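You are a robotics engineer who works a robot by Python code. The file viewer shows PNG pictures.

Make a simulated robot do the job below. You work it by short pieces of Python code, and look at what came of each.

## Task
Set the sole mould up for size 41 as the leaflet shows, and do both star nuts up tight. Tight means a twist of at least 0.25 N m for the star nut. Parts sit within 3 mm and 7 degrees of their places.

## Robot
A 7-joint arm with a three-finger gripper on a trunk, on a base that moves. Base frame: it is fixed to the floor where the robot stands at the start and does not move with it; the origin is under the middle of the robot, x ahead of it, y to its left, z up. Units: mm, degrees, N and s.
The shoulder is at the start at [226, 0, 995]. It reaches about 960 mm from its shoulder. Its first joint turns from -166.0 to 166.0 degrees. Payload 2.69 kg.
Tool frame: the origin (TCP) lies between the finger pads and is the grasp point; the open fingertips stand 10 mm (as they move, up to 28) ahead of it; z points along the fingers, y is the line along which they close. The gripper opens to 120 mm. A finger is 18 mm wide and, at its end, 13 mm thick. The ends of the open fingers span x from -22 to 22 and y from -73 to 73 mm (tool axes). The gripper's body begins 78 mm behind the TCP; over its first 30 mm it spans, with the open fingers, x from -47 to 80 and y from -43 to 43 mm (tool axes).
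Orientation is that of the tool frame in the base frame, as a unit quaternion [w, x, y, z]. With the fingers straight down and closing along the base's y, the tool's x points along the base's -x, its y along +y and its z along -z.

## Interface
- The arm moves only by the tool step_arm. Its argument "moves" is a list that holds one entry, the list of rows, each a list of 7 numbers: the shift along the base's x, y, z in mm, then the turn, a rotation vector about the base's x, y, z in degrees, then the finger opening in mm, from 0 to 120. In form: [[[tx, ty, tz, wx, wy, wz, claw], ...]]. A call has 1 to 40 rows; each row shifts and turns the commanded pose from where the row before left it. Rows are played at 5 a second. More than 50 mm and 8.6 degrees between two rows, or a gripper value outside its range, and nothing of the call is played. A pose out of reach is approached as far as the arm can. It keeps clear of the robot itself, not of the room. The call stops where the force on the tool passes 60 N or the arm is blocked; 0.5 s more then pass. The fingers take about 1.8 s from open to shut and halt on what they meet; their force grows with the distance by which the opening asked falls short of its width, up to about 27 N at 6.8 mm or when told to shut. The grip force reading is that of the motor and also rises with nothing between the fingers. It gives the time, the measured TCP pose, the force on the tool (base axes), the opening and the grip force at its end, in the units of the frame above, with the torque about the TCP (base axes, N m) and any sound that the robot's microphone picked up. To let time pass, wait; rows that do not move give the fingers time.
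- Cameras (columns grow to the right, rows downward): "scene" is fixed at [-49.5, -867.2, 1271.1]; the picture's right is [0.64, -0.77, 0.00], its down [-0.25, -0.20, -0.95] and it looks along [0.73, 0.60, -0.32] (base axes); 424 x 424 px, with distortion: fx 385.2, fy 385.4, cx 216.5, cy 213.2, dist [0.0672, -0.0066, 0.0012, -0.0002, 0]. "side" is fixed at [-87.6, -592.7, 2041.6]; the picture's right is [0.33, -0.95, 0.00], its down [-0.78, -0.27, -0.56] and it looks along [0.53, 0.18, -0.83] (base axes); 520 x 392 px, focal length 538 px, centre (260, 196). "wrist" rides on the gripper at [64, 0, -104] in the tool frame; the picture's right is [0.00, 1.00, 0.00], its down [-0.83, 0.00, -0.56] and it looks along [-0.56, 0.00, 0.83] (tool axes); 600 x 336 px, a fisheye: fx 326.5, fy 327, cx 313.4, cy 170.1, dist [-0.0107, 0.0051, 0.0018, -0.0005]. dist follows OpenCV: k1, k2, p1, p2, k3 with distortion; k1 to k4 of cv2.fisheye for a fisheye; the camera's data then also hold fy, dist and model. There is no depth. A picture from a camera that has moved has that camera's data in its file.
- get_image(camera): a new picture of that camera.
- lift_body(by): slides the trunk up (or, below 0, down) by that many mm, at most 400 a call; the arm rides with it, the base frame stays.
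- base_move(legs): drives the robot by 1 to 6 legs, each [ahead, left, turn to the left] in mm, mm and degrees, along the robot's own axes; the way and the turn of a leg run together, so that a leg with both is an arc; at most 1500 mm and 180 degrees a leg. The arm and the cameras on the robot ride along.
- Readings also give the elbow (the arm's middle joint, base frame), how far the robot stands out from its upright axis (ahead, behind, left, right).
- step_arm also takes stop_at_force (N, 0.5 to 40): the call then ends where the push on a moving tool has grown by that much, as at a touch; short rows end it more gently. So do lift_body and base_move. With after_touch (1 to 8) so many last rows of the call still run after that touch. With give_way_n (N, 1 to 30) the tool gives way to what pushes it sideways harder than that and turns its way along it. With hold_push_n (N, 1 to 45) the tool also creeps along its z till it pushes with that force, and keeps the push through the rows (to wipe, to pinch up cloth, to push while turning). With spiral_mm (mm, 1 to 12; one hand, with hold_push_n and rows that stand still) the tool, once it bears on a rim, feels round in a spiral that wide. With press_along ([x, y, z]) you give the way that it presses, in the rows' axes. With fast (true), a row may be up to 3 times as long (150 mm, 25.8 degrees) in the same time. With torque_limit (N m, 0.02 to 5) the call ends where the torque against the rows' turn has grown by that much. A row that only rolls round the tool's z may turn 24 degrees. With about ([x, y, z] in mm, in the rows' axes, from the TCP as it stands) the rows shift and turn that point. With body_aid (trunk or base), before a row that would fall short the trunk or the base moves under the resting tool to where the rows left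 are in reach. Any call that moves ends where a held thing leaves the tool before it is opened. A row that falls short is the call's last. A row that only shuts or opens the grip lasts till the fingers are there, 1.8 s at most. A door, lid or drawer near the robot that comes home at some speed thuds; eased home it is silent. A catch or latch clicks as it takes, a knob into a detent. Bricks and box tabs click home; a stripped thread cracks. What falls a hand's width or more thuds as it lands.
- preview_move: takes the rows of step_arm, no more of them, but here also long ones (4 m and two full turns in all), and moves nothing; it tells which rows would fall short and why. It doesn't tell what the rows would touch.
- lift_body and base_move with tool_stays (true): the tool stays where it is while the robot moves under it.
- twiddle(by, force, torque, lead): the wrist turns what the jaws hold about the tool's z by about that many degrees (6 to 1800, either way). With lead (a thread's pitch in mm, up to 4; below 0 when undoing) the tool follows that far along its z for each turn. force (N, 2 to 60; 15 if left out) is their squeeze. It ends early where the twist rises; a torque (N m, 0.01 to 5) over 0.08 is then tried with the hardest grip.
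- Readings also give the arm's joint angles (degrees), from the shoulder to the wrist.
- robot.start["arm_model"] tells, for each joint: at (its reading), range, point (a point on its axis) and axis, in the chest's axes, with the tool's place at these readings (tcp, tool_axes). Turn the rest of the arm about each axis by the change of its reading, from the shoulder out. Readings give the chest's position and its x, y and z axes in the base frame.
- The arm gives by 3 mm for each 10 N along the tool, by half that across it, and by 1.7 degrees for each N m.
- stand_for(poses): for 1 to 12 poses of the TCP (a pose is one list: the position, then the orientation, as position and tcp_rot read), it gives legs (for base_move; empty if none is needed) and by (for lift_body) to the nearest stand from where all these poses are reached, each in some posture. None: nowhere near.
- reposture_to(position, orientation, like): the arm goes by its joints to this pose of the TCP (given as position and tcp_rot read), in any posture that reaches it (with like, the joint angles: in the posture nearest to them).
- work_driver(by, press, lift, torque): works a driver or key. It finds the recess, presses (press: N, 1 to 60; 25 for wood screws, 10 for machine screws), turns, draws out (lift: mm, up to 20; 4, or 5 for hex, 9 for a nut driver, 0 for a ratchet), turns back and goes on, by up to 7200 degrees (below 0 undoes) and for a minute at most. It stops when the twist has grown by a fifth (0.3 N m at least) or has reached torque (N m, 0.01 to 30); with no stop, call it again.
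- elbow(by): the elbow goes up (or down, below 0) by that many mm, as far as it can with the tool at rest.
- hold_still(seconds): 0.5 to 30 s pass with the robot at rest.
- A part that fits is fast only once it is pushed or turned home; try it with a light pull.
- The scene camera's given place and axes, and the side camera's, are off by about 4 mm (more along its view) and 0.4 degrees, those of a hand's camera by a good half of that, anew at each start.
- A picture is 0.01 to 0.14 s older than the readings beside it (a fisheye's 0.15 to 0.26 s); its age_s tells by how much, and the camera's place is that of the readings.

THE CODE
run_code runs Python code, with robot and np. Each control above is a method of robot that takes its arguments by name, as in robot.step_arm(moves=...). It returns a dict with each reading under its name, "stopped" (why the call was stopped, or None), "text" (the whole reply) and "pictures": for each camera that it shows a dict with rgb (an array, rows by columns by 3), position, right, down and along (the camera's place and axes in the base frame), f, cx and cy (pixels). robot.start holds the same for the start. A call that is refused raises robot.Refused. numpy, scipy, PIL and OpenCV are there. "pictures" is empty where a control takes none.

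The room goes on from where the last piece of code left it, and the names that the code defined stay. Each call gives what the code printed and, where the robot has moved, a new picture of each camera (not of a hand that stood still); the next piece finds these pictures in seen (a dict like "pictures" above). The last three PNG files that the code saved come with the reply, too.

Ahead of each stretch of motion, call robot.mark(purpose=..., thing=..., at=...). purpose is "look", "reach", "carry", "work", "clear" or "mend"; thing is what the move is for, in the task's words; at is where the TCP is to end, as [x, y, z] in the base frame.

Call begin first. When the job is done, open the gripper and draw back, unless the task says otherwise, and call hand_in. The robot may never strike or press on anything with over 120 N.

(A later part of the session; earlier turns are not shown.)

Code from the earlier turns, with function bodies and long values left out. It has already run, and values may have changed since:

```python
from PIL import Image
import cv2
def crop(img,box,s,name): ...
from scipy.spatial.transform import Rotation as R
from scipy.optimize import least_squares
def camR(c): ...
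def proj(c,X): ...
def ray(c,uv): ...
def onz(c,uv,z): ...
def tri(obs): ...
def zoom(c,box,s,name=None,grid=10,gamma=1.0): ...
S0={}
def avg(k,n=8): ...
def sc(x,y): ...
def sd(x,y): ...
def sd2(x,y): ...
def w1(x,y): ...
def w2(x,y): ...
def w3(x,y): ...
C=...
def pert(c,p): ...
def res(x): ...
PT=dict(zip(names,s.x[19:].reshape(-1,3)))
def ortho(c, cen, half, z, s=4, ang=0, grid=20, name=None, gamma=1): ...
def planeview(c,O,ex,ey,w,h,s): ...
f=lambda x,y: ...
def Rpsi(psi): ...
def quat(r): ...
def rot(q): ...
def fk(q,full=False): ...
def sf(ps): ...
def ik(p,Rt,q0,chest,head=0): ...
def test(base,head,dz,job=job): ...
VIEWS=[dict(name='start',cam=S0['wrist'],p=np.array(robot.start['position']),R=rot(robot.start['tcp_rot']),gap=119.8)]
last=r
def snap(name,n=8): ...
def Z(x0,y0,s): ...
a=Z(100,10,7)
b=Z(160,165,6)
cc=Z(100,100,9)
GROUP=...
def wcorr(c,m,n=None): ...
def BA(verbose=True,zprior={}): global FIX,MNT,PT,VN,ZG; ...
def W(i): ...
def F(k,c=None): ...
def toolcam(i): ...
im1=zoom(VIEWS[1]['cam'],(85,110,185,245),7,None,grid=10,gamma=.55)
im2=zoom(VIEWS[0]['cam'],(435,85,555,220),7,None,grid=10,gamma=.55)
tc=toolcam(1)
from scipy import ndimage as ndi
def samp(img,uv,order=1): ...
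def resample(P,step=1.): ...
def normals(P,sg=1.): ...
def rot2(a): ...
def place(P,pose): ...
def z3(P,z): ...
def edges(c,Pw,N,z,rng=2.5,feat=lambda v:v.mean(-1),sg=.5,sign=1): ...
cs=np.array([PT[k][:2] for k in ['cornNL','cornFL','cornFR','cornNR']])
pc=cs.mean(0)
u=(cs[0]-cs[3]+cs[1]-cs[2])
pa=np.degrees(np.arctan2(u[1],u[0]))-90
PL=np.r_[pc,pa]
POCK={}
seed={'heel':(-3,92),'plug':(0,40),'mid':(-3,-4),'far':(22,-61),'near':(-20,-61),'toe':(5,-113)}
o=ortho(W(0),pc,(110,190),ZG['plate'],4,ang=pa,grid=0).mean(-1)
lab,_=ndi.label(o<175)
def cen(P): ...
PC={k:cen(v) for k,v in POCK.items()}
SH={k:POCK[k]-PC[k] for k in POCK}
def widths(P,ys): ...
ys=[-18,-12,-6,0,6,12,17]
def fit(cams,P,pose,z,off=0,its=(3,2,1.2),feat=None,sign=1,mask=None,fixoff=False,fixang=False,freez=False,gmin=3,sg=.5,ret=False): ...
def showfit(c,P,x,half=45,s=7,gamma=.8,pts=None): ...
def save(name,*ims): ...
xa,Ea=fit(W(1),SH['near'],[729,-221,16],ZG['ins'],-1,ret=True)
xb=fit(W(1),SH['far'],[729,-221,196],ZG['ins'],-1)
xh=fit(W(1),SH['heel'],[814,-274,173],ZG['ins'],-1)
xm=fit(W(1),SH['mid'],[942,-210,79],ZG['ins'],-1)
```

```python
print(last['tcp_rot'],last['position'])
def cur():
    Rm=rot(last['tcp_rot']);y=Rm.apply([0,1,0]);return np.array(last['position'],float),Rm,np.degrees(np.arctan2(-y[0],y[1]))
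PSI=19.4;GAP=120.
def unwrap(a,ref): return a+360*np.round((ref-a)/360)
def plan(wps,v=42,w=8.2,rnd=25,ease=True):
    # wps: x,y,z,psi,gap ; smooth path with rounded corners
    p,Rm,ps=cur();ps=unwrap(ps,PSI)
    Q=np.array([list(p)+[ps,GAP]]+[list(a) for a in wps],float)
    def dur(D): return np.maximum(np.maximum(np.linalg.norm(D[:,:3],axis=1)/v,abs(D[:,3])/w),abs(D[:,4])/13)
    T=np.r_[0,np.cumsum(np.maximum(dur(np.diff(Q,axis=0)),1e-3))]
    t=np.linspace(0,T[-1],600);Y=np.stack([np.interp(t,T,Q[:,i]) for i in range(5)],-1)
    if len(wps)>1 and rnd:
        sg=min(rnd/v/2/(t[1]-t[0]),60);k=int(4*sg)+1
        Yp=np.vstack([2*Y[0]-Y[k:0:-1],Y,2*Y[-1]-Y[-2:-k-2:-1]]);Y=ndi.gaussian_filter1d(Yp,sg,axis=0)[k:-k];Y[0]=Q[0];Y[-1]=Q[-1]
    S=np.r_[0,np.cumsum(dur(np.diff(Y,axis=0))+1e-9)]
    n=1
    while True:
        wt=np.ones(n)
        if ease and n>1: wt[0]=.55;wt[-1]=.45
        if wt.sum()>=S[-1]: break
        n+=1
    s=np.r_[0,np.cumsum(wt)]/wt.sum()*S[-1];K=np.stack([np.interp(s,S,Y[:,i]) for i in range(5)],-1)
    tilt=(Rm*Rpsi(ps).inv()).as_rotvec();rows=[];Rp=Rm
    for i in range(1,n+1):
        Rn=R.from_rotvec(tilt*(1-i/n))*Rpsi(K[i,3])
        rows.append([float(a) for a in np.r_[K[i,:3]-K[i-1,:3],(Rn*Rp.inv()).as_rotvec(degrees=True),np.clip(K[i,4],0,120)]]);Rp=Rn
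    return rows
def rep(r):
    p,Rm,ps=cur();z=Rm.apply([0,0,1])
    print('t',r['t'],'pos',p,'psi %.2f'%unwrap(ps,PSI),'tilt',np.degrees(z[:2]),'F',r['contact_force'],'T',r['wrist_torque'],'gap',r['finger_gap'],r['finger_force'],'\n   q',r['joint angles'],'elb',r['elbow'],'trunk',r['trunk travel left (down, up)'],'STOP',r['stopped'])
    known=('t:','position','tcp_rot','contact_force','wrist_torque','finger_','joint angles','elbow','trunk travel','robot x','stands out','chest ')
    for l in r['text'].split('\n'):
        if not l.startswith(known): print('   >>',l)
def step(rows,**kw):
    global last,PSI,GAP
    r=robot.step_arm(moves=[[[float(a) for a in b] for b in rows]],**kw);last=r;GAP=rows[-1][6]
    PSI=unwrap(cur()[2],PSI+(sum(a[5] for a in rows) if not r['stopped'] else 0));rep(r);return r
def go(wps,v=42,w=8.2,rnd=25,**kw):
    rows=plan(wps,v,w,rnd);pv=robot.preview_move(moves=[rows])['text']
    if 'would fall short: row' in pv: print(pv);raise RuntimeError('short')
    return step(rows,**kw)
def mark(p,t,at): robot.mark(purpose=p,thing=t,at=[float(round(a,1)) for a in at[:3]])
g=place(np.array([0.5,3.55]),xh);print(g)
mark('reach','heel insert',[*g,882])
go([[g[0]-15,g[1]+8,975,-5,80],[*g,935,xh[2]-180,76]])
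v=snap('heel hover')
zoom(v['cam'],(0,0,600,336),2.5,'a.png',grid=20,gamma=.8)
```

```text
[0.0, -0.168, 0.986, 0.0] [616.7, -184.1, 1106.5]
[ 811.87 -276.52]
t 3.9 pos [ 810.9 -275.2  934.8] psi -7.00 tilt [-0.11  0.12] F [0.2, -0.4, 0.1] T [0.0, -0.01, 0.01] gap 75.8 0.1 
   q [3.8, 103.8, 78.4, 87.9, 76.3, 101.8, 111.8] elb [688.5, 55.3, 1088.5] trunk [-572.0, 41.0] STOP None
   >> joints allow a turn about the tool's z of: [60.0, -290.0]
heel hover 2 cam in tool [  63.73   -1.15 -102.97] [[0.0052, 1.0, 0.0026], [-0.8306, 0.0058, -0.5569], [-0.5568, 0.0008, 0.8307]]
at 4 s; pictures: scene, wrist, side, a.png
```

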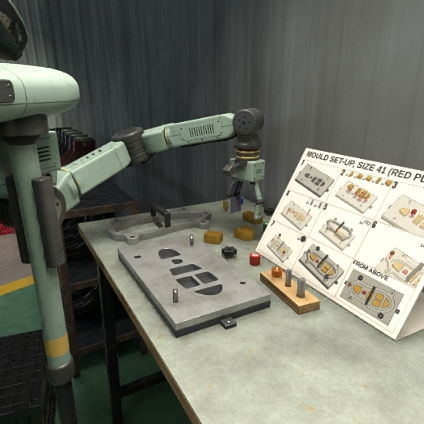

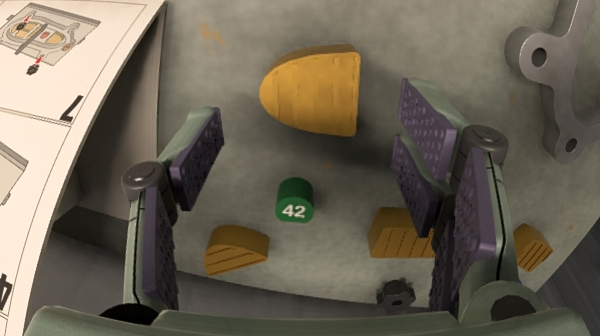

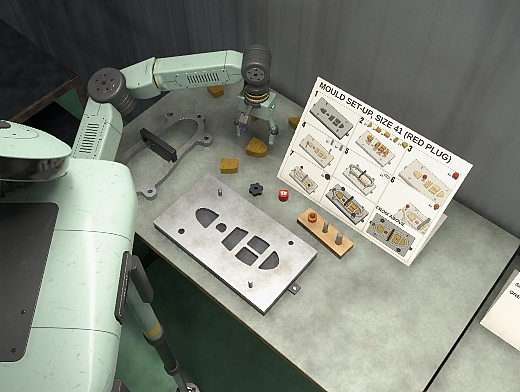

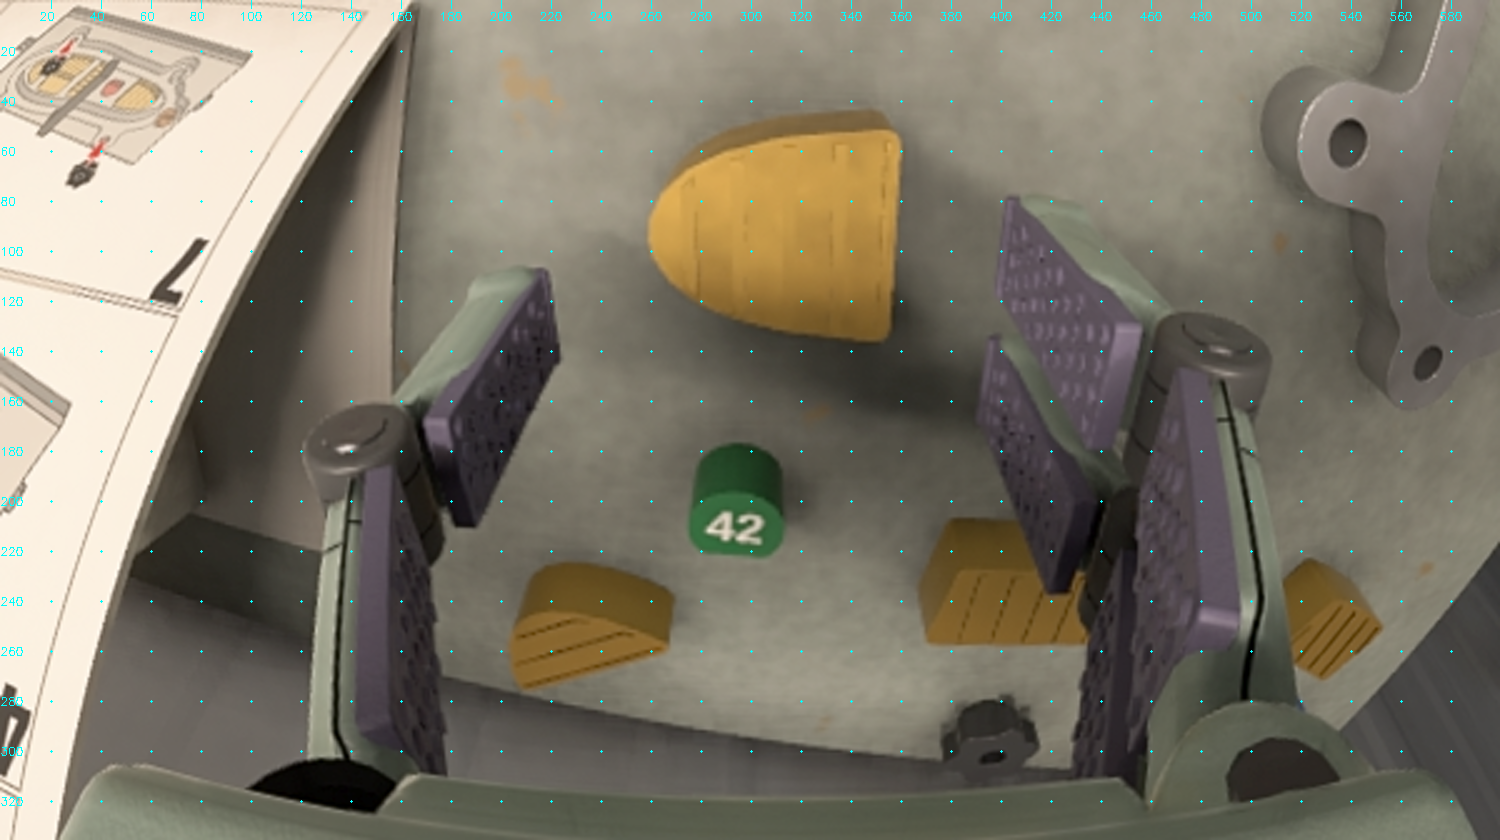

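```python
def circ(r,n=None):
    a=np.linspace(0,2*np.pi,n or max(int(2*np.pi*r),36),endpoint=False);return r*np.stack([np.cos(a),np.sin(a)],-1)
lum=lambda v:v@np.array([.3,.59,.11])
def obs_hole(i,k,r,its=(2.5,1.2)):
    c=W(i);print(k,end=' ');x=fit(c,circ(r),[*PT[k][:2],0],PT[k][2],0,its=its,feat=lum,fixang=True);C[k][i]=proj(c,[x[0],x[1],x[4]]);return x
def obs_spot(i,k,r=9,X=None):
    c=W(i) if not isinstance(i,str) else F(i);X=(PT[k] if X is None else np.array(X,float)).copy()
    for it in range(3):
        im=ortho(c,X[:2],r,X[2],4,grid=0).astype(float);s=ndi.gaussian_filter((im[...,0]-im[...,2])/im.sum(-1),3);s=s-np.median(s);pk=s.max();s=np.maximum(s-.35*pk,0)
        v,u=ndi.center_of_mass(s);X[:2]+=[r-v/4,r-u/4]
    C.setdefault(k,{})[i]=proj(c,X);print(k,i,X,round(pk,3))
def obs_shape(i,k,P,x,**kw):
    c=W(i);print(k,i,end=' ');y=fit(c,P,x[:3],x[4],x[3],**kw)
    for j,d in enumerate([(0,15),(0,-15)]): C.setdefault(k+'_%d'%j,{})[i]=proj(c,np.r_[place(np.array(d,float),y),y[4]])
    return y
for i in (1,2):
    obs_hole(i,'fr_a',6);obs_hole(i,'fr_c',6);obs_spot(i,'spot',18);obs_spot(i,'spot3');obs_spot(i,'spot2',12)
    obs_spot(i,'spot5',10,[873,-273,ZG['table']])
obs_spot(0,'spot',18);obs_spot('side','spot',18)
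for i in (0,1,2): obs_shape(i,'heelT',SH['heel'],xh)
GROUP['ins']+=['heelT_0','heelT_1'];GROUP['table']+=['spot5']
C['nut2'][2]=Z(0,0,2.5)(993,756)
BA(False);print(VN)
im1=zoom(VIEWS[2]['cam'],(150,70,250,220),7,None,grid=10,gamma=.7)
im2=zoom(VIEWS[2]['cam'],(375,70,475,220),7,None,grid=10,gamma=.7)
save('a.png',im1,im2)
xh=fit(W(2),SH['heel'],xh[:3],ZG['ins'],-.5)
xt=fit(W(2),SH['toe'],[942,-360,110],ZG['ins'],-.5,its=(5,3,2,1.2))
save('b.png',showfit(W(2),SH['heel'],xh),showfit(W(2),SH['toe'],xt))
```

```text
fr_a fit [ 796.77 -126.54    0.      0.24  860.57] n 37 of 37 med 0.191
fr_c fit [866.68 -75.6    0.     0.16 860.52] n 37 of 37 med 0.179
spot 1 [ 771.76 -332.85  840.63] 0.093
spot3 1 [ 832.93 -131.55  840.66] 0.069
spot2 1 [989.48  -6.77 840.66] 0.086
spot5 1 [ 875.76 -271.79  840.65] 0.055
fr_a fit [ 797.72 -125.8     0.      0.63  860.57] n 37 of 37 med 0.053
fr_c fit [867.86 -74.4    0.     0.39 860.52] n 37 of 37 med 0.088
spot 2 [ 772.85 -332.68  840.63] 0.108
spot3 2 [ 834.17 -130.7   840.66] 0.113
spot2 2 [991.37  -4.5  840.66] 0.112
spot5 2 [ 877.12 -271.35  840.65] 0.105
spot 0 [ 771.8  -333.45  840.63] 0.079
spot side [ 771.67 -332.53  840.63] 0.067
heelT 0 fit [ 812.66 -273.28  173.35   -0.15  865.23] n 176 of 184 med 0.317
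heelT 1 fit [ 812.8  -273.07  172.93   -0.42  865.23] n 180 of 184 med 0.172
heelT 2 fit [ 813.91 -272.74  172.91   -0.08  865.23] n 184 of 184 med 0.118
rms 0.52 MNT [ 2.08  1.07  1.09  0.23 -0.16 -0.08  0.04] +- [1.28 1.4  1.75 0.08 0.08 0.1  0.1 ]
{'plate': np.float64(870.7), 'table': np.float64(840.8), 'frame': np.float64(860.3), 'ins': np.float64(865.1)} [2.06 2.07 2.1  2.15]
{0: array([ 0.1 ,  0.01,  0.03,  0.01, -0.03,  0.01]), 1: array([-0.06,  0.04, -0.  , -0.  ,  0.01,  0.  ]), 2: array([-0.04, -0.03, -0.04, -0.01,  0.01, -0.01])}
fit [ 814.43 -273.3   173.02   -0.09  865.1 ] n 184 of 184 med 0.109
fit [ 941.95 -359.52  108.58   -3.01  865.1 ] n 75 of 157 med 0.179
at 4 s; pictures: a.png, b.png
```

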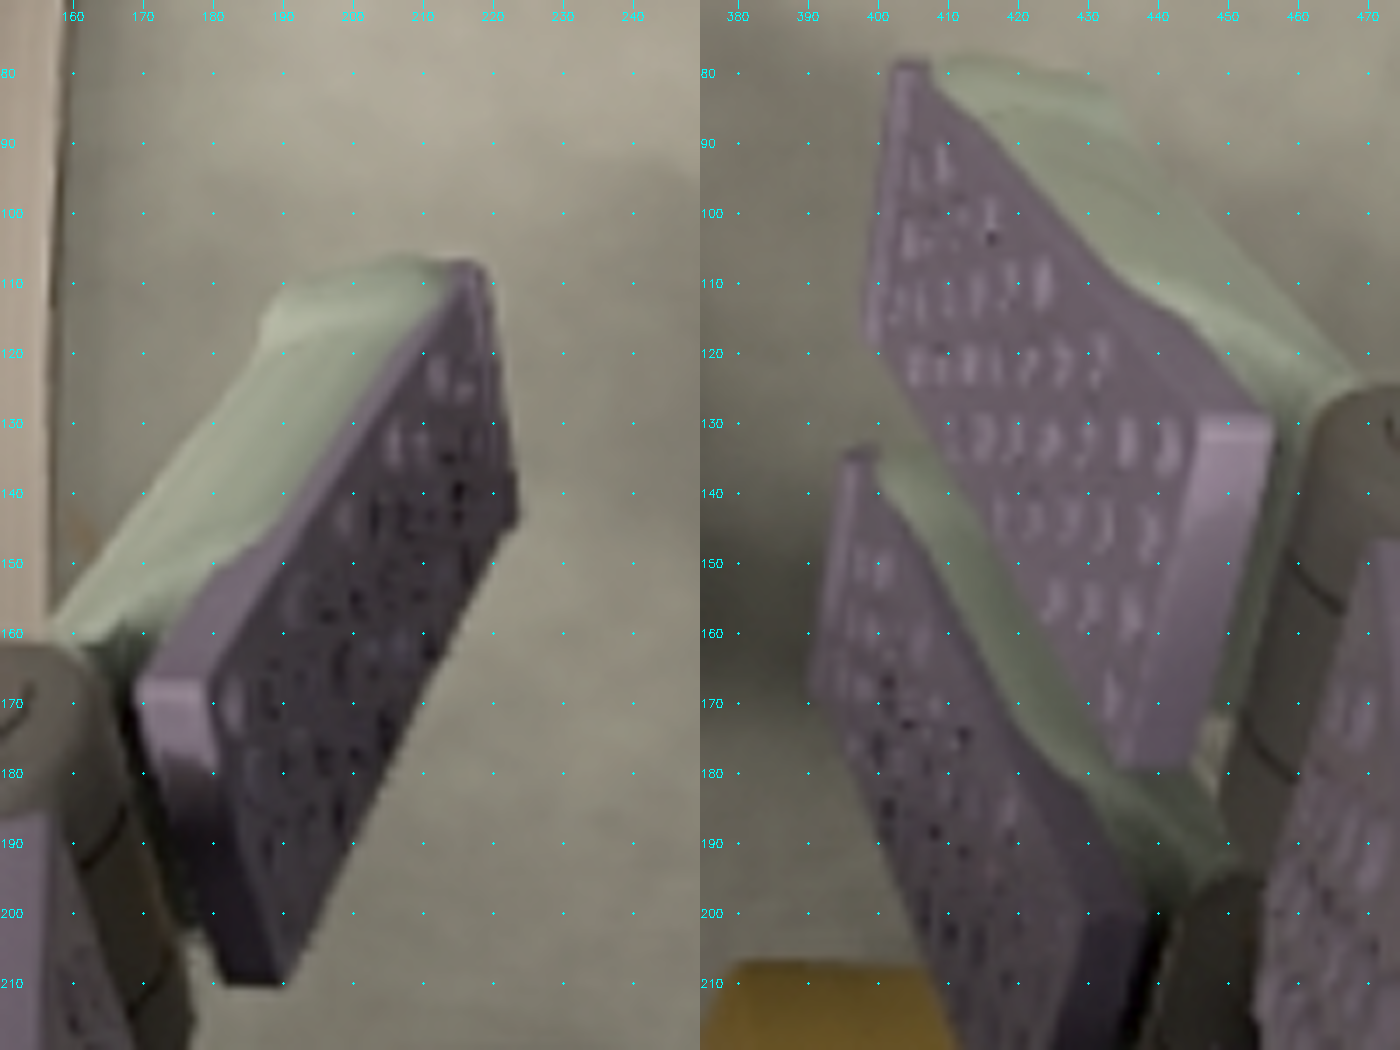

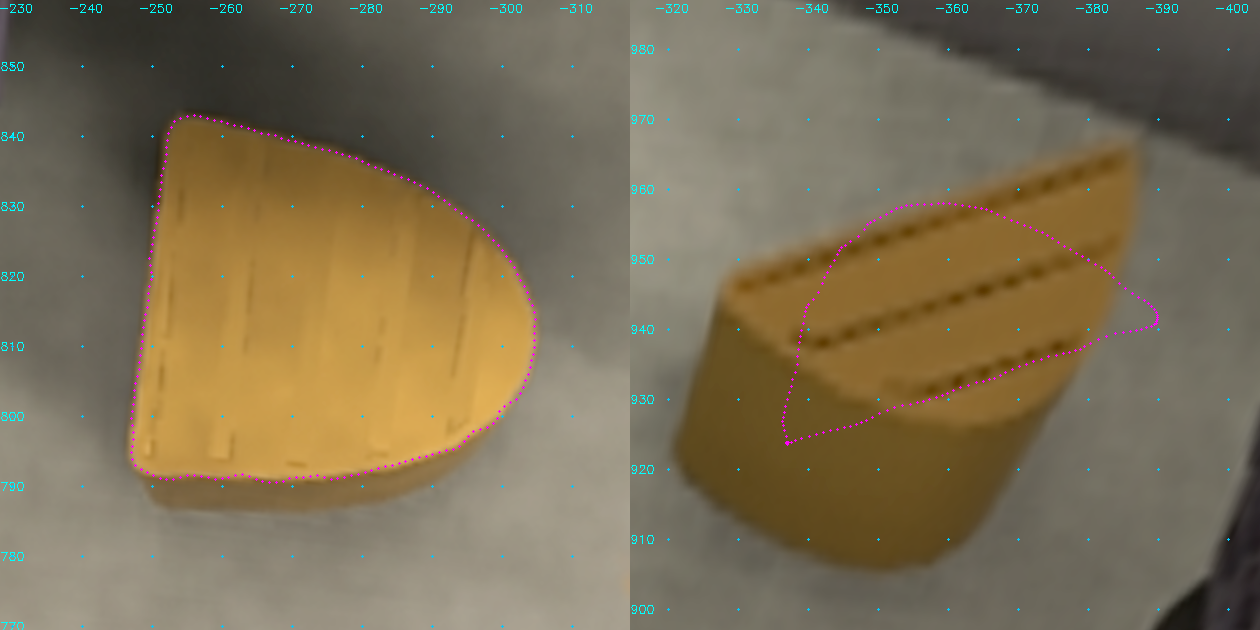

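```python
def calc_ct():
    global CT,CR
    CT=np.mean([v['R'].inv().apply(v['cam']['position']-v['p']) for v in VIEWS],0)
    CR=R.concatenate([v['R'].inv()*R.from_matrix(camR(v['cam']).T) for v in VIEWS]).mean()
calc_ct()
def tcp_of(c):
    Rt=R.from_matrix(camR(c).T)*CR.inv();return c['position']-Rt.apply(CT),Rt
def toolcam(i):
    v=VIEWS[i];c=dict(wcorr(v['cam'],MNT));p,Rt=tcp_of(v['cam']);Ri=Rt.inv()
    c['position']=Ri.apply(c['position']-p)
    for k in ['right','down','along']: c[k]=Ri.apply(c[k])
    return c
tc=toolcam(2);print(CT,tc['position'],camR(tc).round(4).tolist())
U1=np.array([(159.5,124),(168.5,162),(464.5,93.5),(456,135),(452,151),(443.3,187)]);U2=np.array([(218.7,106.5),(224,144.5),(402,78),(397.5,119),(395,133.5),(390,169)])
def tips(g,z,w=9,o=13): return np.array([[w,-g,z],[-w,-g,z],[o+w,g,z],[o-w,g,z],[-o+w,g,z],[-o-w,g,z]])
def rr(x):
    c=pert(tc,np.r_[x[0],x[1],0,0,0,x[8]])
    return np.r_[(proj(c,tips(59.9+x[2],x[3],x[5],x[6]))-U1).ravel()/.5,(proj(c,tips(37.9+x[7],x[4],x[5],x[6]))-U2).ravel()/.5,(x[5]-9)/.25,(x[6]-13)/.25,(x[2]-x[7])/.2,x[0]/2,x[8]/.3]
s=least_squares(rr,[0,0,0,10,24,9,13,0,0]);print(s.x,s.fun,np.sqrt(np.diag(np.linalg.inv(s.jac.T@s.jac))))
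xt=fit(W(2),SH['toe'],[944,-362,-70],ZG['ins'],-.3,its=(3,2,1.2))
```

```text
[  64.73   -0.3  -103.39] [  63.25    1.78 -103.08] [[0.0063, 1.0, -0.0015], [-0.8289, 0.0044, -0.5594], [-0.5594, 0.0048, 0.829]]
[-2.16 -0.01  0.09  7.11 21.38  9.19 12.91  0.05  0.25] [-0.6  -0.78  0.45  0.12  0.61  0.09 -0.34  1.05  0.14  0.45 -0.96 -0.86
 -0.07  0.85  0.24  0.26  0.4  -0.38 -0.46 -1.01  0.39  0.7   0.09 -0.55
  0.74 -0.36  0.22 -1.08  0.83] [0.56 0.12 0.52 0.98 1.19 0.1  0.13 0.39 0.08]
fit [ 944.41 -361.16  -71.51   -0.64  865.1 ] n 148 of 157 med 0.191
at 4 s; pictures: none, as the robot has not moved
```

```python
def tipz(g): return 28-59.5+np.sqrt(59.5**2-((g-34.6)/2)**2)
def rawtool():
    c=dict(VIEWS[0]['cam']);c['position']=CT.copy();c['right'],c['down'],c['along']=CR.as_matrix().T;return c
def BA(verbose=False,zprior={}):
    global MNT,FIX,VN,PT,ZG
    calc_ct();rt=rawtool()
    names=[k for k in C if len(C[k])>1];vs=sorted({c for k in names for c in C[k] if not isinstance(c,str)});G=list(GROUP)
    def cams_(x):
        cs={'scene':pert(S0['scene'],x[:6]),'side':pert(S0['side'],x[6:12])}
        for i,v in enumerate(vs): cs[v]=wcorr(VIEWS[v]['cam'],x[12:19],x[24+6*i:30+6*i])
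        return cs
    n0=24+6*len(vs);n1=n0+len(G)
    c0=cams_(np.zeros(n0))
    X0=np.array([tri([(c0[c],u) for c,u in C[k].items()])[0] for k in names])
    obs={c:([i for i,k in enumerate(names) if c in C[k]],np.array([C[k][c] for k in names if c in C[k]])) for c in c0}
    gi=[[names.index(k) for k in GROUP[g] if k in names] for g in G]
    sig=np.array([4,4,4,.4,.4,.4]*2+[2,2,3,.25,.25,.25,.1]+[.7,.7,1,.25,.25]+[.15,.15,.15,.03,.03,.03]*len(vs))
    def res(x):
        cs=cams_(x);X=x[n1:].reshape(-1,3);r=[]
        for c,(ii,uv) in obs.items(): r.append(((proj(cs[c],X[ii])-uv)/(.3 if isinstance(c,str) else .35)).ravel())
        for j,ii in enumerate(gi):
            r.append((X[ii,2]-x[n0+j])/.25)
            if G[j] in zprior: r.append([(x[n0+j]-zprior[G[j]])/.4])
        c=wcorr(rt,x[12:19]);e,dz,dz2,dw,do=x[19:24]
        r.append((proj(c,tips(59.9+e,9.4+dz,9+dw,13+do))-U1).ravel()/.6);r.append((proj(c,tips(37.9+e,23.7+dz+dz2,9+dw,13+do))-U2).ravel()/.6)
        r.append(x[:n0]/sig);return np.concatenate(r)
    s=least_squares(res,np.r_[np.zeros(n0),[X0[ii,2].mean() for ii in gi],X0.ravel()],loss='soft_l1',f_scale=1.5)
    x=s.x;MNT=x[12:19];FIX={'scene':x[:6],'side':x[6:12]};VN={v:x[24+6*i:30+6*i] for i,v in enumerate(vs)}
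    PT.update(dict(zip(names,x[n1:].reshape(-1,3))));ZG=dict(zip(G,x[n0:n1]))
    sd_=np.sqrt(np.diag(np.linalg.inv(s.jac.T@s.jac)))
    print('rms',np.sqrt(np.mean(s.fun**2)).round(2),'MNT',MNT,'+-',sd_[12:19],'fing',x[19:24],'CT',CT);print({k:float(round(v,1)) for k,v in ZG.items()})
    cs=cams_(x)
    for k in names:
        e={c:np.round(proj(cs[c],PT[k])-u,1).tolist() for c,u in C[k].items() if np.abs(proj(cs[c],PT[k])-u).max()>.9}
        if verbose or e: print(k,PT[k],e or '')
BA()
_cur={}
def cur():
    if _cur.get('r') is not last:
        c=robot.get_image(camera='wrist')['pictures']['wrist'];_cur['r']=last;_cur['v']=tcp_of(c)
    p,Rm=_cur['v'];y=Rm.apply([0,1,0]);return p.copy(),Rm,np.degrees(np.arctan2(-y[0],y[1]))
xh=fit(W(2),SH['heel'],xh[:3],ZG['ins'],-.2)
g=place(np.array([0.5,3.55]),xh);tz=ZG['ins']-9.5+tipz(54);print(g,tz,cur()[0])
mark('reach','heel insert',[*g,tz])
rows=plan([[*g,tz,xh[2]-180,68]],v=25)
step(rows+[[0,0,0,0,0,0,44]])
v=snap('heel grip')
zoom(v['cam'],(0,0,600,336),2.5,'a.png',grid=20,gamma=.8)
```

```text
rms 0.54 MNT [ 1.85  1.74  3.89  0.2  -0.12 -0.17 -0.01] +- [0.2  0.42 0.96 0.06 0.07 0.07 0.09] fing [ 0.2  -0.05  0.09  0.22 -0.05] CT [  64.73   -0.3  -103.39]
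{'plate': 868.4, 'table': 838.5, 'frame': 858.1, 'ins': 862.6}
fit [ 816.57 -273.83  172.95   -0.01  862.63] n 184 of 184 med 0.114
[ 815.64 -277.29] 880.3339153271029 [ 811.87 -276.31  934.44]
t 5.8 pos [ 816.93 -277.36  879.41] psi -6.92 tilt [-0.15  0.24] F [-0.1, 0.0, -0.2] T [0.06, 0.02, 0.02] gap 55.2 27.5 
   q [3.6, 99.9, 82.3, 89.8, 80.0, 97.8, 111.6] elb [693.0, 54.6, 1060.9] trunk [-572.0, 41.0] STOP None
   >> joints allow a turn about the tool's z of: [60.0, -290.0]
heel grip 3 cam in tool [  62.67    0.1  -101.98] [[0.0051, 1.0, -0.0024], [-0.8318, 0.0029, -0.5552], [-0.5551, 0.0048, 0.8318]]
at 6 s; pictures: scene, wrist, side, a.png
```

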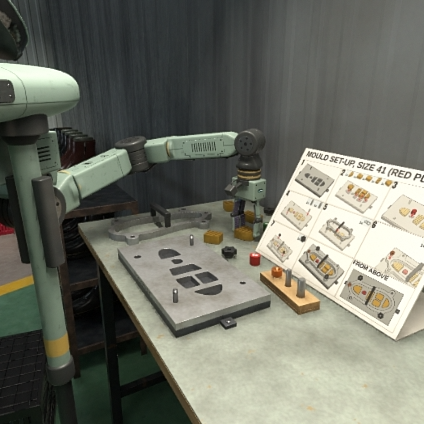

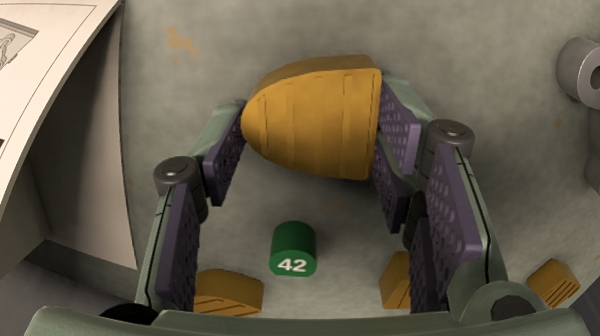

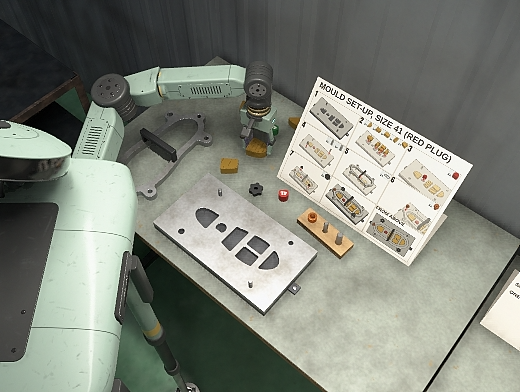

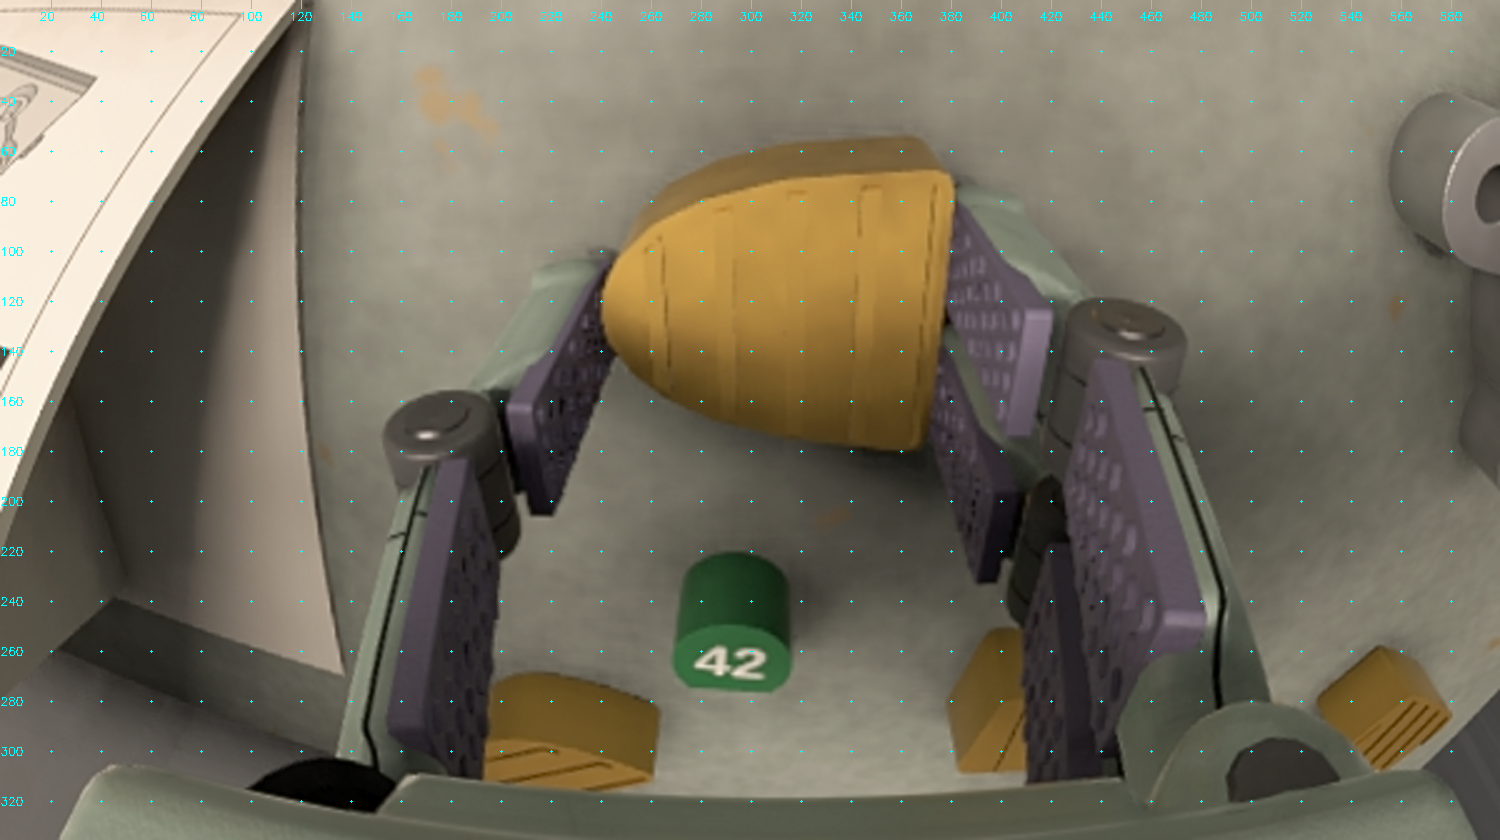

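```python
print(last['position'],PT['spot'],PT['spot3'],PT['spot5'])
obs_spot(3,'spot',18);obs_spot(3,'spot3');obs_spot(3,'spot5',10)
x=fit(W(3),SH['heel'],xh[:3],ZG['ins'],-.2)
for i in range(3):
    r=robot.get_image(camera='wrist');print(r['pictures']['wrist']['position'],r['pictures']['wrist']['along'].tolist())
print(r['text'])
for v in VIEWS: print(v['p'],tcp_of(v['cam'])[0])
```

```text
[814.9, -277.9, 880.9] [ 775.29 -333.78  838.48] [ 836.64 -131.86  838.49] [ 879.62 -272.47  838.5 ]
code18:10: RuntimeWarning: invalid value encountered in divide
  im=ortho(c,X[:2],r,X[2],4,grid=0).astype(float);s=ndi.gaussian_filter((im[...,0]-im[...,2])/im.sum(-1),3);s=s-np.median(s);pk=s.max();s=np.maximum(s-.35*pk,0)
spot 3 [   nan    nan 838.48] nan
spot3 3 [ 834.96 -131.23  838.49] 0.124
spot5 3 [ 877.5 -270.8  838.5] 0.11
fit [ 814.77 -273.33  172.76   -0.23  862.63] n 180 of 184 med 0.105
[ 752.9 -270.3  983. ] [0.55, -0.0616, -0.8329]
[ 752.9 -270.3  983. ] [0.55, -0.0616, -0.8329]
[ 752.9 -270.3  983. ] [0.55, -0.0616, -0.8329]
taken
[ 425.  -258.8 1106.2] [ 424.61 -258.62 1106.2 ]
[ 616.7 -184.1 1106.5] [ 615.76 -183.58 1106.86]
[ 810.9 -275.2  934.8] [ 811.87 -276.31  934.44]
[ 814.9 -277.9  880.9] [ 816.93 -277.36  879.41]
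at 6 s; pictures: none, as the robot has not moved
```

```python
del C['spot'][3]
for v in VIEWS: v['raw']=v['cam']
PAIRS=[(v['p'],v['R'],{k:v['raw'][k] for k in ['position','right','down','along']}) for v in VIEWS]
def campose(c,p,Rt):
    d=dict(c);d['position']=p+Rt.apply(CT);d['right'],d['down'],d['along']=(Rt*CR).as_matrix().T;return d
def both(p,Rm,c):
    p2,R2=tcp_of(c);return (p+p2)/2,R.concatenate([Rm,R2]).mean()
def calc_ct():
    global CT,CR
    CT=np.mean([Rm.inv().apply(c['position']-p) for p,Rm,c in PAIRS],0)
    CR=R.concatenate([Rm.inv()*R.from_matrix(camR(c).T) for p,Rm,c in PAIRS]).mean()
    for v in VIEWS: v['cam']=campose(v['raw'],*(v['est'] if 'est' in v else both(v['p'],v['R'],v['raw'])))
calc_ct()
EST=both(*PAIRS[-1])
def cur():
    p,Rm=EST;y=Rm.apply([0,1,0]);return p.copy(),Rm,np.degrees(np.arctan2(-y[0],y[1]))
def update(r,pred=None):
    global EST,last
    last=r;c=robot.get_image(camera='wrist')['pictures']['wrist']
    PAIRS.append((np.array(r['position']),rot(r['tcp_rot']),{k:c[k] for k in ['position','right','down','along']}))
    m=both(*PAIRS[-1])
    if pred is not None:
        d=m[0]-pred[0];a=(m[1]*pred[1].inv()).as_rotvec(degrees=True);print('   meas-pred',d,a)
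        if np.linalg.norm(d)<2.2 and np.linalg.norm(a)<.5: m=(pred[0]+.55*d,R.from_rotvec(.5*a,degrees=True)*pred[1])
    EST=m
def step(rows,**kw):
    global PSI,GAP
    p,Rm,_=cur()
    for a in rows: p=p+a[:3];Rm=R.from_rotvec(a[3:6],degrees=True)*Rm
    r=robot.step_arm(moves=[[[float(a) for a in b] for b in rows]],**kw);GAP=rows[-1][6]
    update(r,None if r['stopped'] or 'hold_push_n' in kw or 'give_way_n' in kw else (p,Rm))
    PSI=unwrap(cur()[2],PSI+(sum(a[5] for a in rows) if not r['stopped'] else 0));rep(r);return r
def snap(name,n=8):
    c=avg('wrist',n);v=dict(name=name,raw=c,est=EST,cam=campose(c,*EST),p=np.array(last['position']),R=rot(last['tcp_rot']),gap=last['finger_gap']);VIEWS.append(v)
    print('view',len(VIEWS)-1,name);return v
import inspect,types
def BA(verbose=False,zprior={}):
    global MNT,FIX,VN,PT,ZG
    calc_ct();rt=rawtool()
    names=[k for k in C if len(C[k])>1];vs=sorted({c for k in names for c in C[k] if not isinstance(c,str)});G=list(GROUP)
    def cams_(x):
        cs={'scene':pert(S0['scene'],x[:6]),'side':pert(S0['side'],x[6:12])}
        for i,v in enumerate(vs): cs[v]=wcorr(VIEWS[v]['cam'],x[12:19],x[24+6*i:30+6*i])
        return cs
    n0=24+6*len(vs);n1=n0+len(G)
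    c0=cams_(np.zeros(n0))
    X0=np.array([PT[k] if k in PT else tri([(c0[c],u) for c,u in C[k].items()])[0] for k in names])
    obs={c:([i for i,k in enumerate(names) if c in C[k]],np.array([C[k][c] for k in names if c in C[k]])) for c in c0}
    gi=[[names.index(k) for k in GROUP[g] if k in names] for g in G]
    sig=np.array([4,4,4,.4,.4,.4]*2+[2,2,3,.25,.25,.25,.1]+[.7,.7,1,.25,.25]+[.5,.5,.5,.09,.09,.09]*len(vs))
    def res(x):
        cs=cams_(x);X=x[n1:].reshape(-1,3);r=[]
        for c,(ii,uv) in obs.items(): r.append(((proj(cs[c],X[ii])-uv)/(.3 if isinstance(c,str) else .35)).ravel())
        for j,ii in enumerate(gi):
            r.append((X[ii,2]-x[n0+j])/.2)
            if G[j] in zprior: r.append([(x[n0+j]-zprior[G[j]])/.4])
        c=wcorr(rt,x[12:19]);e,dz,dz2,dw,do=x[19:24]
        r.append((proj(c,tips(59.9+e,9.4+dz,9+dw,13+do))-U1).ravel()/.6);r.append((proj(c,tips(37.9+e,23.7+dz+dz2,9+dw,13+do))-U2).ravel()/.6)
        r.append(x[:n0]/sig);return np.concatenate(r)
    s=least_squares(res,np.r_[np.zeros(n0),[X0[ii,2].mean() for ii in gi],X0.ravel()],loss='soft_l1',f_scale=1.5,max_nfev=40)
    x=s.x;MNT=x[12:19];FIX={'scene':x[:6],'side':x[6:12]};VN={v:x[24+6*i:30+6*i] for i,v in enumerate(vs)}
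    PT.update(dict(zip(names,x[n1:].reshape(-1,3))));ZG=dict(zip(G,x[n0:n1]))
    sd_=np.sqrt(np.diag(np.linalg.inv(s.jac.T@s.jac)))
    print('rms',np.sqrt(np.mean(s.fun**2)).round(2),'MNT',MNT,'+-',sd_[12:19],'fing',x[19:24],'CT',CT);print({k:float(round(v,1)) for k,v in ZG.items()})
    cs=cams_(x)
    for k in names:
        e={c:np.round(proj(cs[c],PT[k])-u,1).tolist() for c,u in C[k].items() if np.abs(proj(cs[c],PT[k])-u).max()>.9}
        if verbose or e: print(k,PT[k],e or '')
BA()
def plate_from_pts():
    cs=np.array([PT[k][:2] for k in ['cornNL','cornFL','cornFR','cornNR']]);u=(cs[0]-cs[3]+cs[1]-cs[2]);return np.r_[cs.mean(0),np.degrees(np.arctan2(u[1],u[0]))-90]
PL=plate_from_pts();print(PL,VN)
zg=cur()[0][2];ZGR=zg   # TCP height with the insert on the table
t=place(PC['heel']+[0.5,3.55],PL);print(t,zg)
mark('carry','heel insert',[*t,zg+18])
p=cur()[0]
go([[p[0],p[1],zg+45,PSI,44],[p[0]-60,p[1]-10,zg+95,PSI+35,44],[t[0]+8,t[1]-3,zg+95,150,44],[*t,zg+55,PL[2]+180,44],[*t,zg+40,PL[2]+180,44]])
v=snap('heel over pocket')
zoom(v['cam'],(0,0,600,336),2.5,'a.png',grid=20,gamma=.9)
```

```text
rms 0.53 MNT [ 1.51  1.81  3.59  0.07 -0.16 -0.22  0.01] +- [0.29 0.45 0.97 0.1  0.1  0.08 0.1 ] fing [ 0.08 -0.09  0.06  0.18 -0.08] CT [  64.22   -0.2  -103.04]
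{'plate': 868.9, 'table': 839.0, 'frame': 858.6, 'ins': 863.2}
[ 518.11 -315.62  -21.59] {0: array([ 0.09,  0.22,  0.05,  0.06, -0.06,  0.06]), 1: array([-0.3 ,  0.12,  0.12,  0.01,  0.03,  0.05]), 2: array([-0.39,  0.05, -0.42, -0.04,  0.08, -0.02]), 3: array([ 0.57, -0.41,  0.25, -0.02, -0.05, -0.05])}
[ 551.28 -224.7 ] 880.3419546463315
t 7.1 pos [ 769.38 -283.98  963.03] psi 19.03 tilt [ 0.47 -0.05] F [-0.4, 0.6, 0.5] T [-0.01, 0.0, 0.0] gap 43.7 0.1 
   q [3.0, 108.4, 77.1, 93.0, 71.1, 101.1, 80.5] elb [678.9, 57.4, 1116.1] trunk [-572.0, 41.0] STOP stopped in row 5: the held thing left the tool; the commanded pose is now the measured one
   >> joints allow a turn about the tool's z of: [90.0, -260.0]
   >> stopped in row 5: the held thing left the tool; the commanded pose is now the measured one
view 4 heel over pocket
at 7 s; pictures: scene, wrist, side, a.png
```

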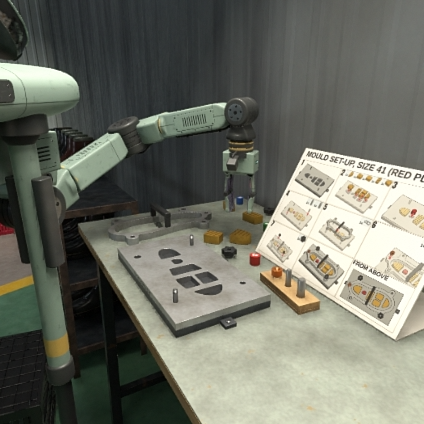

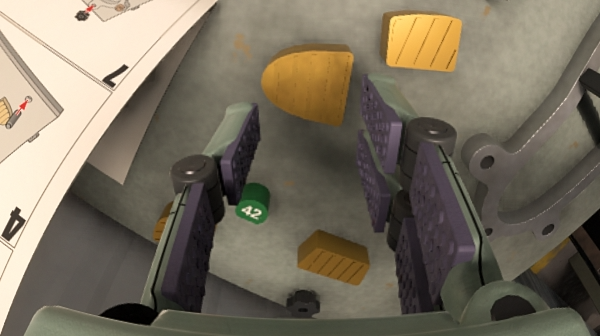

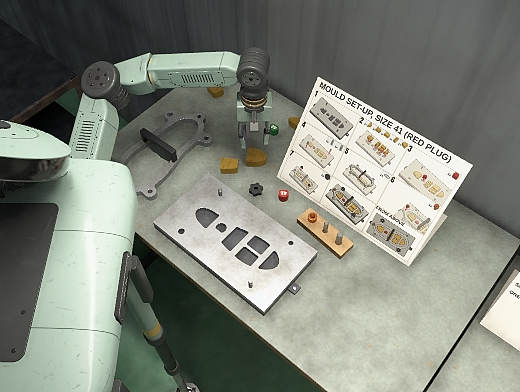

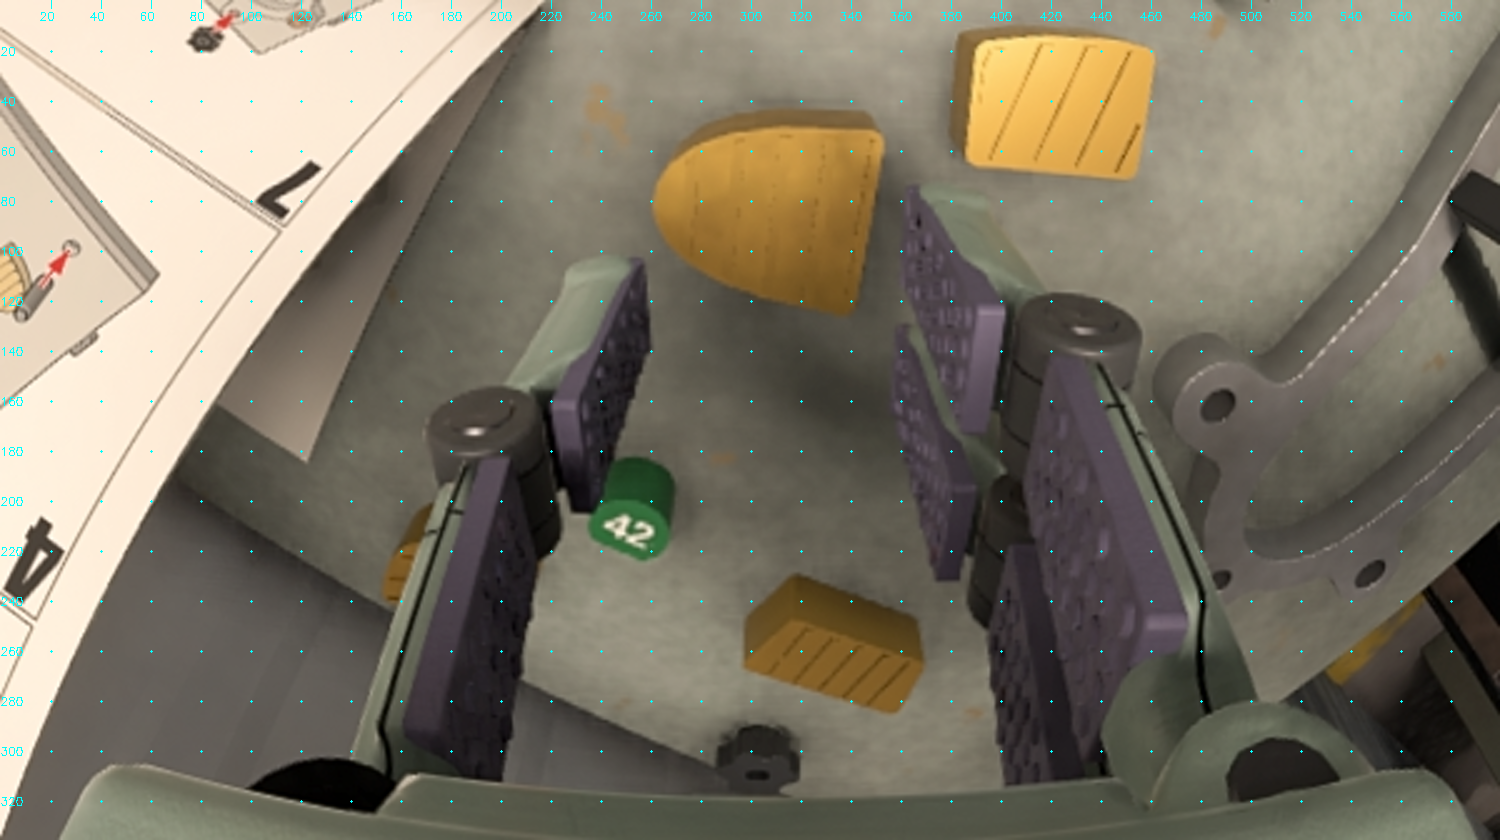

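```python
i=4
obs_hole(i,'fr_a',6.5);obs_spot(i,'spot',18);obs_spot(i,'spot5',10);obs_hole(i,'fr_b',8);obs_spot(i,'spot4',12)
BA();print(VN[4])
xh=fit(W(i),SH['heel'],[780,-281,192],ZG['ins'],-.2,its=(6,4,3,2,1.2))
xa,Ea=fit(W(i),SH['near'],[732,-222,16],ZG['ins'],-.2,ret=True);xb=fit(W(i),SH['far'],[732,-222,196],ZG['ins'],-.2)
print('A',widths(Ea[0],ys))
xm=fit(W(i),SH['mid'],[944.5,-209,78.5],ZG['ins'],-.3)
save('a.png',showfit(W(i),SH['heel'],xh,70,5),showfit(W(i),SH['near'],xa,35,10))
im1=zoom(VIEWS[3]['cam'],(190,45,430,240),5,None,grid=10,gamma=.6)
save('b.png',im1)
```

```text
fr_a fit [ 799.27 -127.15   -0.     -0.    858.6 ] n 2 of 40 med 0.0
spot 4 [ 772.02 -334.17  838.97] 0.107
spot5 4 [ 874.63 -267.4   838.98] 0.093
fr_b numpy/_core/fromnumeric.py:3860: RuntimeWarning: Mean of empty slice.
  return _methods._mean(a, axis=axis, dtype=dtype,
numpy/_core/_methods.py:144: RuntimeWarning: invalid value encountered in scalar divide
  ret = ret.dtype.type(ret / rcount)
fit [848.31   8.     0.     0.   858.59] n 0 of 50 med nan
spot4 4 [ 980.67 -112.2   838.99] 0.081
rms 1.83 MNT [ 1.98  1.74  3.8   0.06 -0.1  -0.18 -0.  ] +- [0.29 0.45 0.96 0.1  0.1  0.08 0.1 ] fing [ 0.07 -0.08  0.06  0.17 -0.09] CT [  64.22   -0.57 -103.2 ]
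{'plate': 868.9, 'table': 839.0, 'frame': 858.2, 'ins': 863.1}
fr_a [ 798.94 -126.74  858.24] {4: [0.8, -1.0]}
spot [ 773.23 -333.36  838.96] {4: [0.9, 1.1]}
spot4 [ 985.19 -123.63  839.05] {1: [1.5, -0.6], 4: [-9.8, 0.3]}
spot5 [ 876.9  -271.64  839.04] {4: [-5.3, 0.1]}
[ 0.24  0.17 -0.02 -0.02 -0.09  0.01]
fit [ 778.99 -281.    192.18    0.28  863.07] n 184 of 184 med 0.111
fit [ 729.81 -221.06   17.72    0.03  863.07] n 97 of 159 med 0.187
fit [ 729.81 -221.26  198.31    0.09  863.07] n 89 of 160 med 0.218
code16:10: RankWarning: Polyfit may be poorly conditioned
  o.append(np.polyval(np.polyfit(a[:,1],a[:,0],1),y)-np.polyval(np.polyfit(b[:,1],b[:,0],1),y))
code16:10: RankWarning: Polyfit may be poorly conditioned
  o.append(np.polyval(np.polyfit(a[:,1],a[:,0],1),y)-np.polyval(np.polyfit(b[:,1],b[:,0],1),y))
code16:10: RankWarning: Polyfit may be poorly conditioned
  o.append(np.polyval(np.polyfit(a[:,1],a[:,0],1),y)-np.polyval(np.polyfit(b[:,1],b[:,0],1),y))
Traceback (most recent call last):
  File "code23", line 7, in <module>
    print('A',widths(Ea[0],ys))
              ~~~~~~^^^^^^^^^^
  File "code16", line 10, in widths
    o.append(np.polyval(np.polyfit(a[:,1],a[:,0],1),y)-np.polyval(np.polyfit(b[:,1],b[:,0],1),y))
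                                                                  ~~~~~~~~~~^^^^^^^^^^^^^^^^^
TypeError: expected non-empty vector for x
at 7 s; pictures: none, as the robot has not moved
```

```python
for k in C: C[k].pop(4,None)
print(tcp_of(VIEWS[4]['raw'])[0],VIEWS[4]['p'],tcp_of(PAIRS[-1][2])[0]);PAIRS.pop()
def still(s=.5):
    r=robot.hold_still(seconds=s);update(r);rep(r);return r
still();PSI=cur()[2];VIEWS.pop();VN.pop(4,None)
BA()
v=snap('after slip');i=4
obs_hole(i,'fr_a',6.5,its=(4,2.5,1.2));obs_spot(i,'spot',18);obs_spot(i,'spot5',10);obs_hole(i,'fr_b',8,its=(4,2.5,1.2));obs_spot(i,'spot4',12)
BA();print(VN[4])
xh=fit(W(i),SH['heel'],[780,-281,192],ZG['ins'],-.2,its=(6,4,3,2,1.2))
xa,Ea=fit(W(i),SH['near'],[732,-222,16],ZG['ins'],-.2,ret=True);xb=fit(W(i),SH['far'],[732,-222,196],ZG['ins'],-.2)
xm=fit(W(i),SH['mid'],[944.5,-209,78.5],ZG['ins'],-.3)
save('a.png',showfit(W(i),SH['heel'],xh,70,5),showfit(W(i),SH['near'],xa,35,10))
im1=zoom(VIEWS[3]['cam'],(190,45,430,240),5,None,grid=10,gamma=.6)
save('b.png',im1)
print('A',widths(Ea[0],ys))
```

```text
[ 769.55 -284.45  963.28] [ 769.1 -283.2  962.6] [ 769.55 -284.45  963.28]
t 7.6 pos [ 769.38 -283.75  962.85] psi 19.07 tilt [0.46 0.04] F [-0.5, -0.2, -0.3] T [-0.02, 0.0, 0.02] gap 43.7 0.0 
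   q [3.0, 108.4, 77.1, 93.1, 71.0, 101.1, 80.4] elb [678.9, 57.4, 1116.1] trunk [-572.0, 41.0] STOP None
   >> mean force: [0.26, -0.39, 0.56]
rms 0.53 MNT [ 1.83  1.73  3.72  0.07 -0.17 -0.21  0.01] +- [0.29 0.45 0.97 0.1  0.1  0.08 0.1 ] fing [ 0.08 -0.1   0.07  0.18 -0.08] CT [  64.23   -0.5  -103.21]
{'plate': 868.9, 'table': 838.9, 'frame': 858.5, 'ins': 863.1}
view 4 after slip
fr_a fit [ 798.43 -126.64    0.      0.1   858.51] n 40 of 40 med 0.089
spot 4 [ 773.3  -332.73  838.88] 0.107
spot5 4 [ 876.99 -271.86  838.89] 0.092
fr_b fit [848.18   8.43   0.     0.32 858.5 ] n 48 of 50 med 0.164
spot4 4 [ 988.08 -124.95  838.9 ] 0.081
rms 0.52 MNT [ 1.83  1.75  3.73  0.06 -0.17 -0.21  0.01] +- [0.28 0.45 0.96 0.1  0.1  0.08 0.1 ] fing [ 0.08 -0.1   0.07  0.18 -0.09] CT [  64.23   -0.5  -103.21]
{'plate': 868.9, 'table': 838.9, 'frame': 858.5, 'ins': 863.1}
[ 0.2   0.05  0.02 -0.01 -0.01  0.01]
fit [ 782.13 -280.8   189.42   -0.25  863.13] n 184 of 184 med 0.104
fit [ 731.45 -221.19   15.48   -0.29  863.13] n 156 of 159 med 0.105
fit [ 731.59 -221.33  195.65   -0.36  863.13] n 157 of 160 med 0.191
fit [ 944.07 -208.52   78.72   -0.4   863.13] n 190 of 195 med 0.201
A [33.1  34.54 35.24 35.83 36.17 36.63 36.33]
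at 8 s; pictures: scene, wrist, side, a.png, b.png
```

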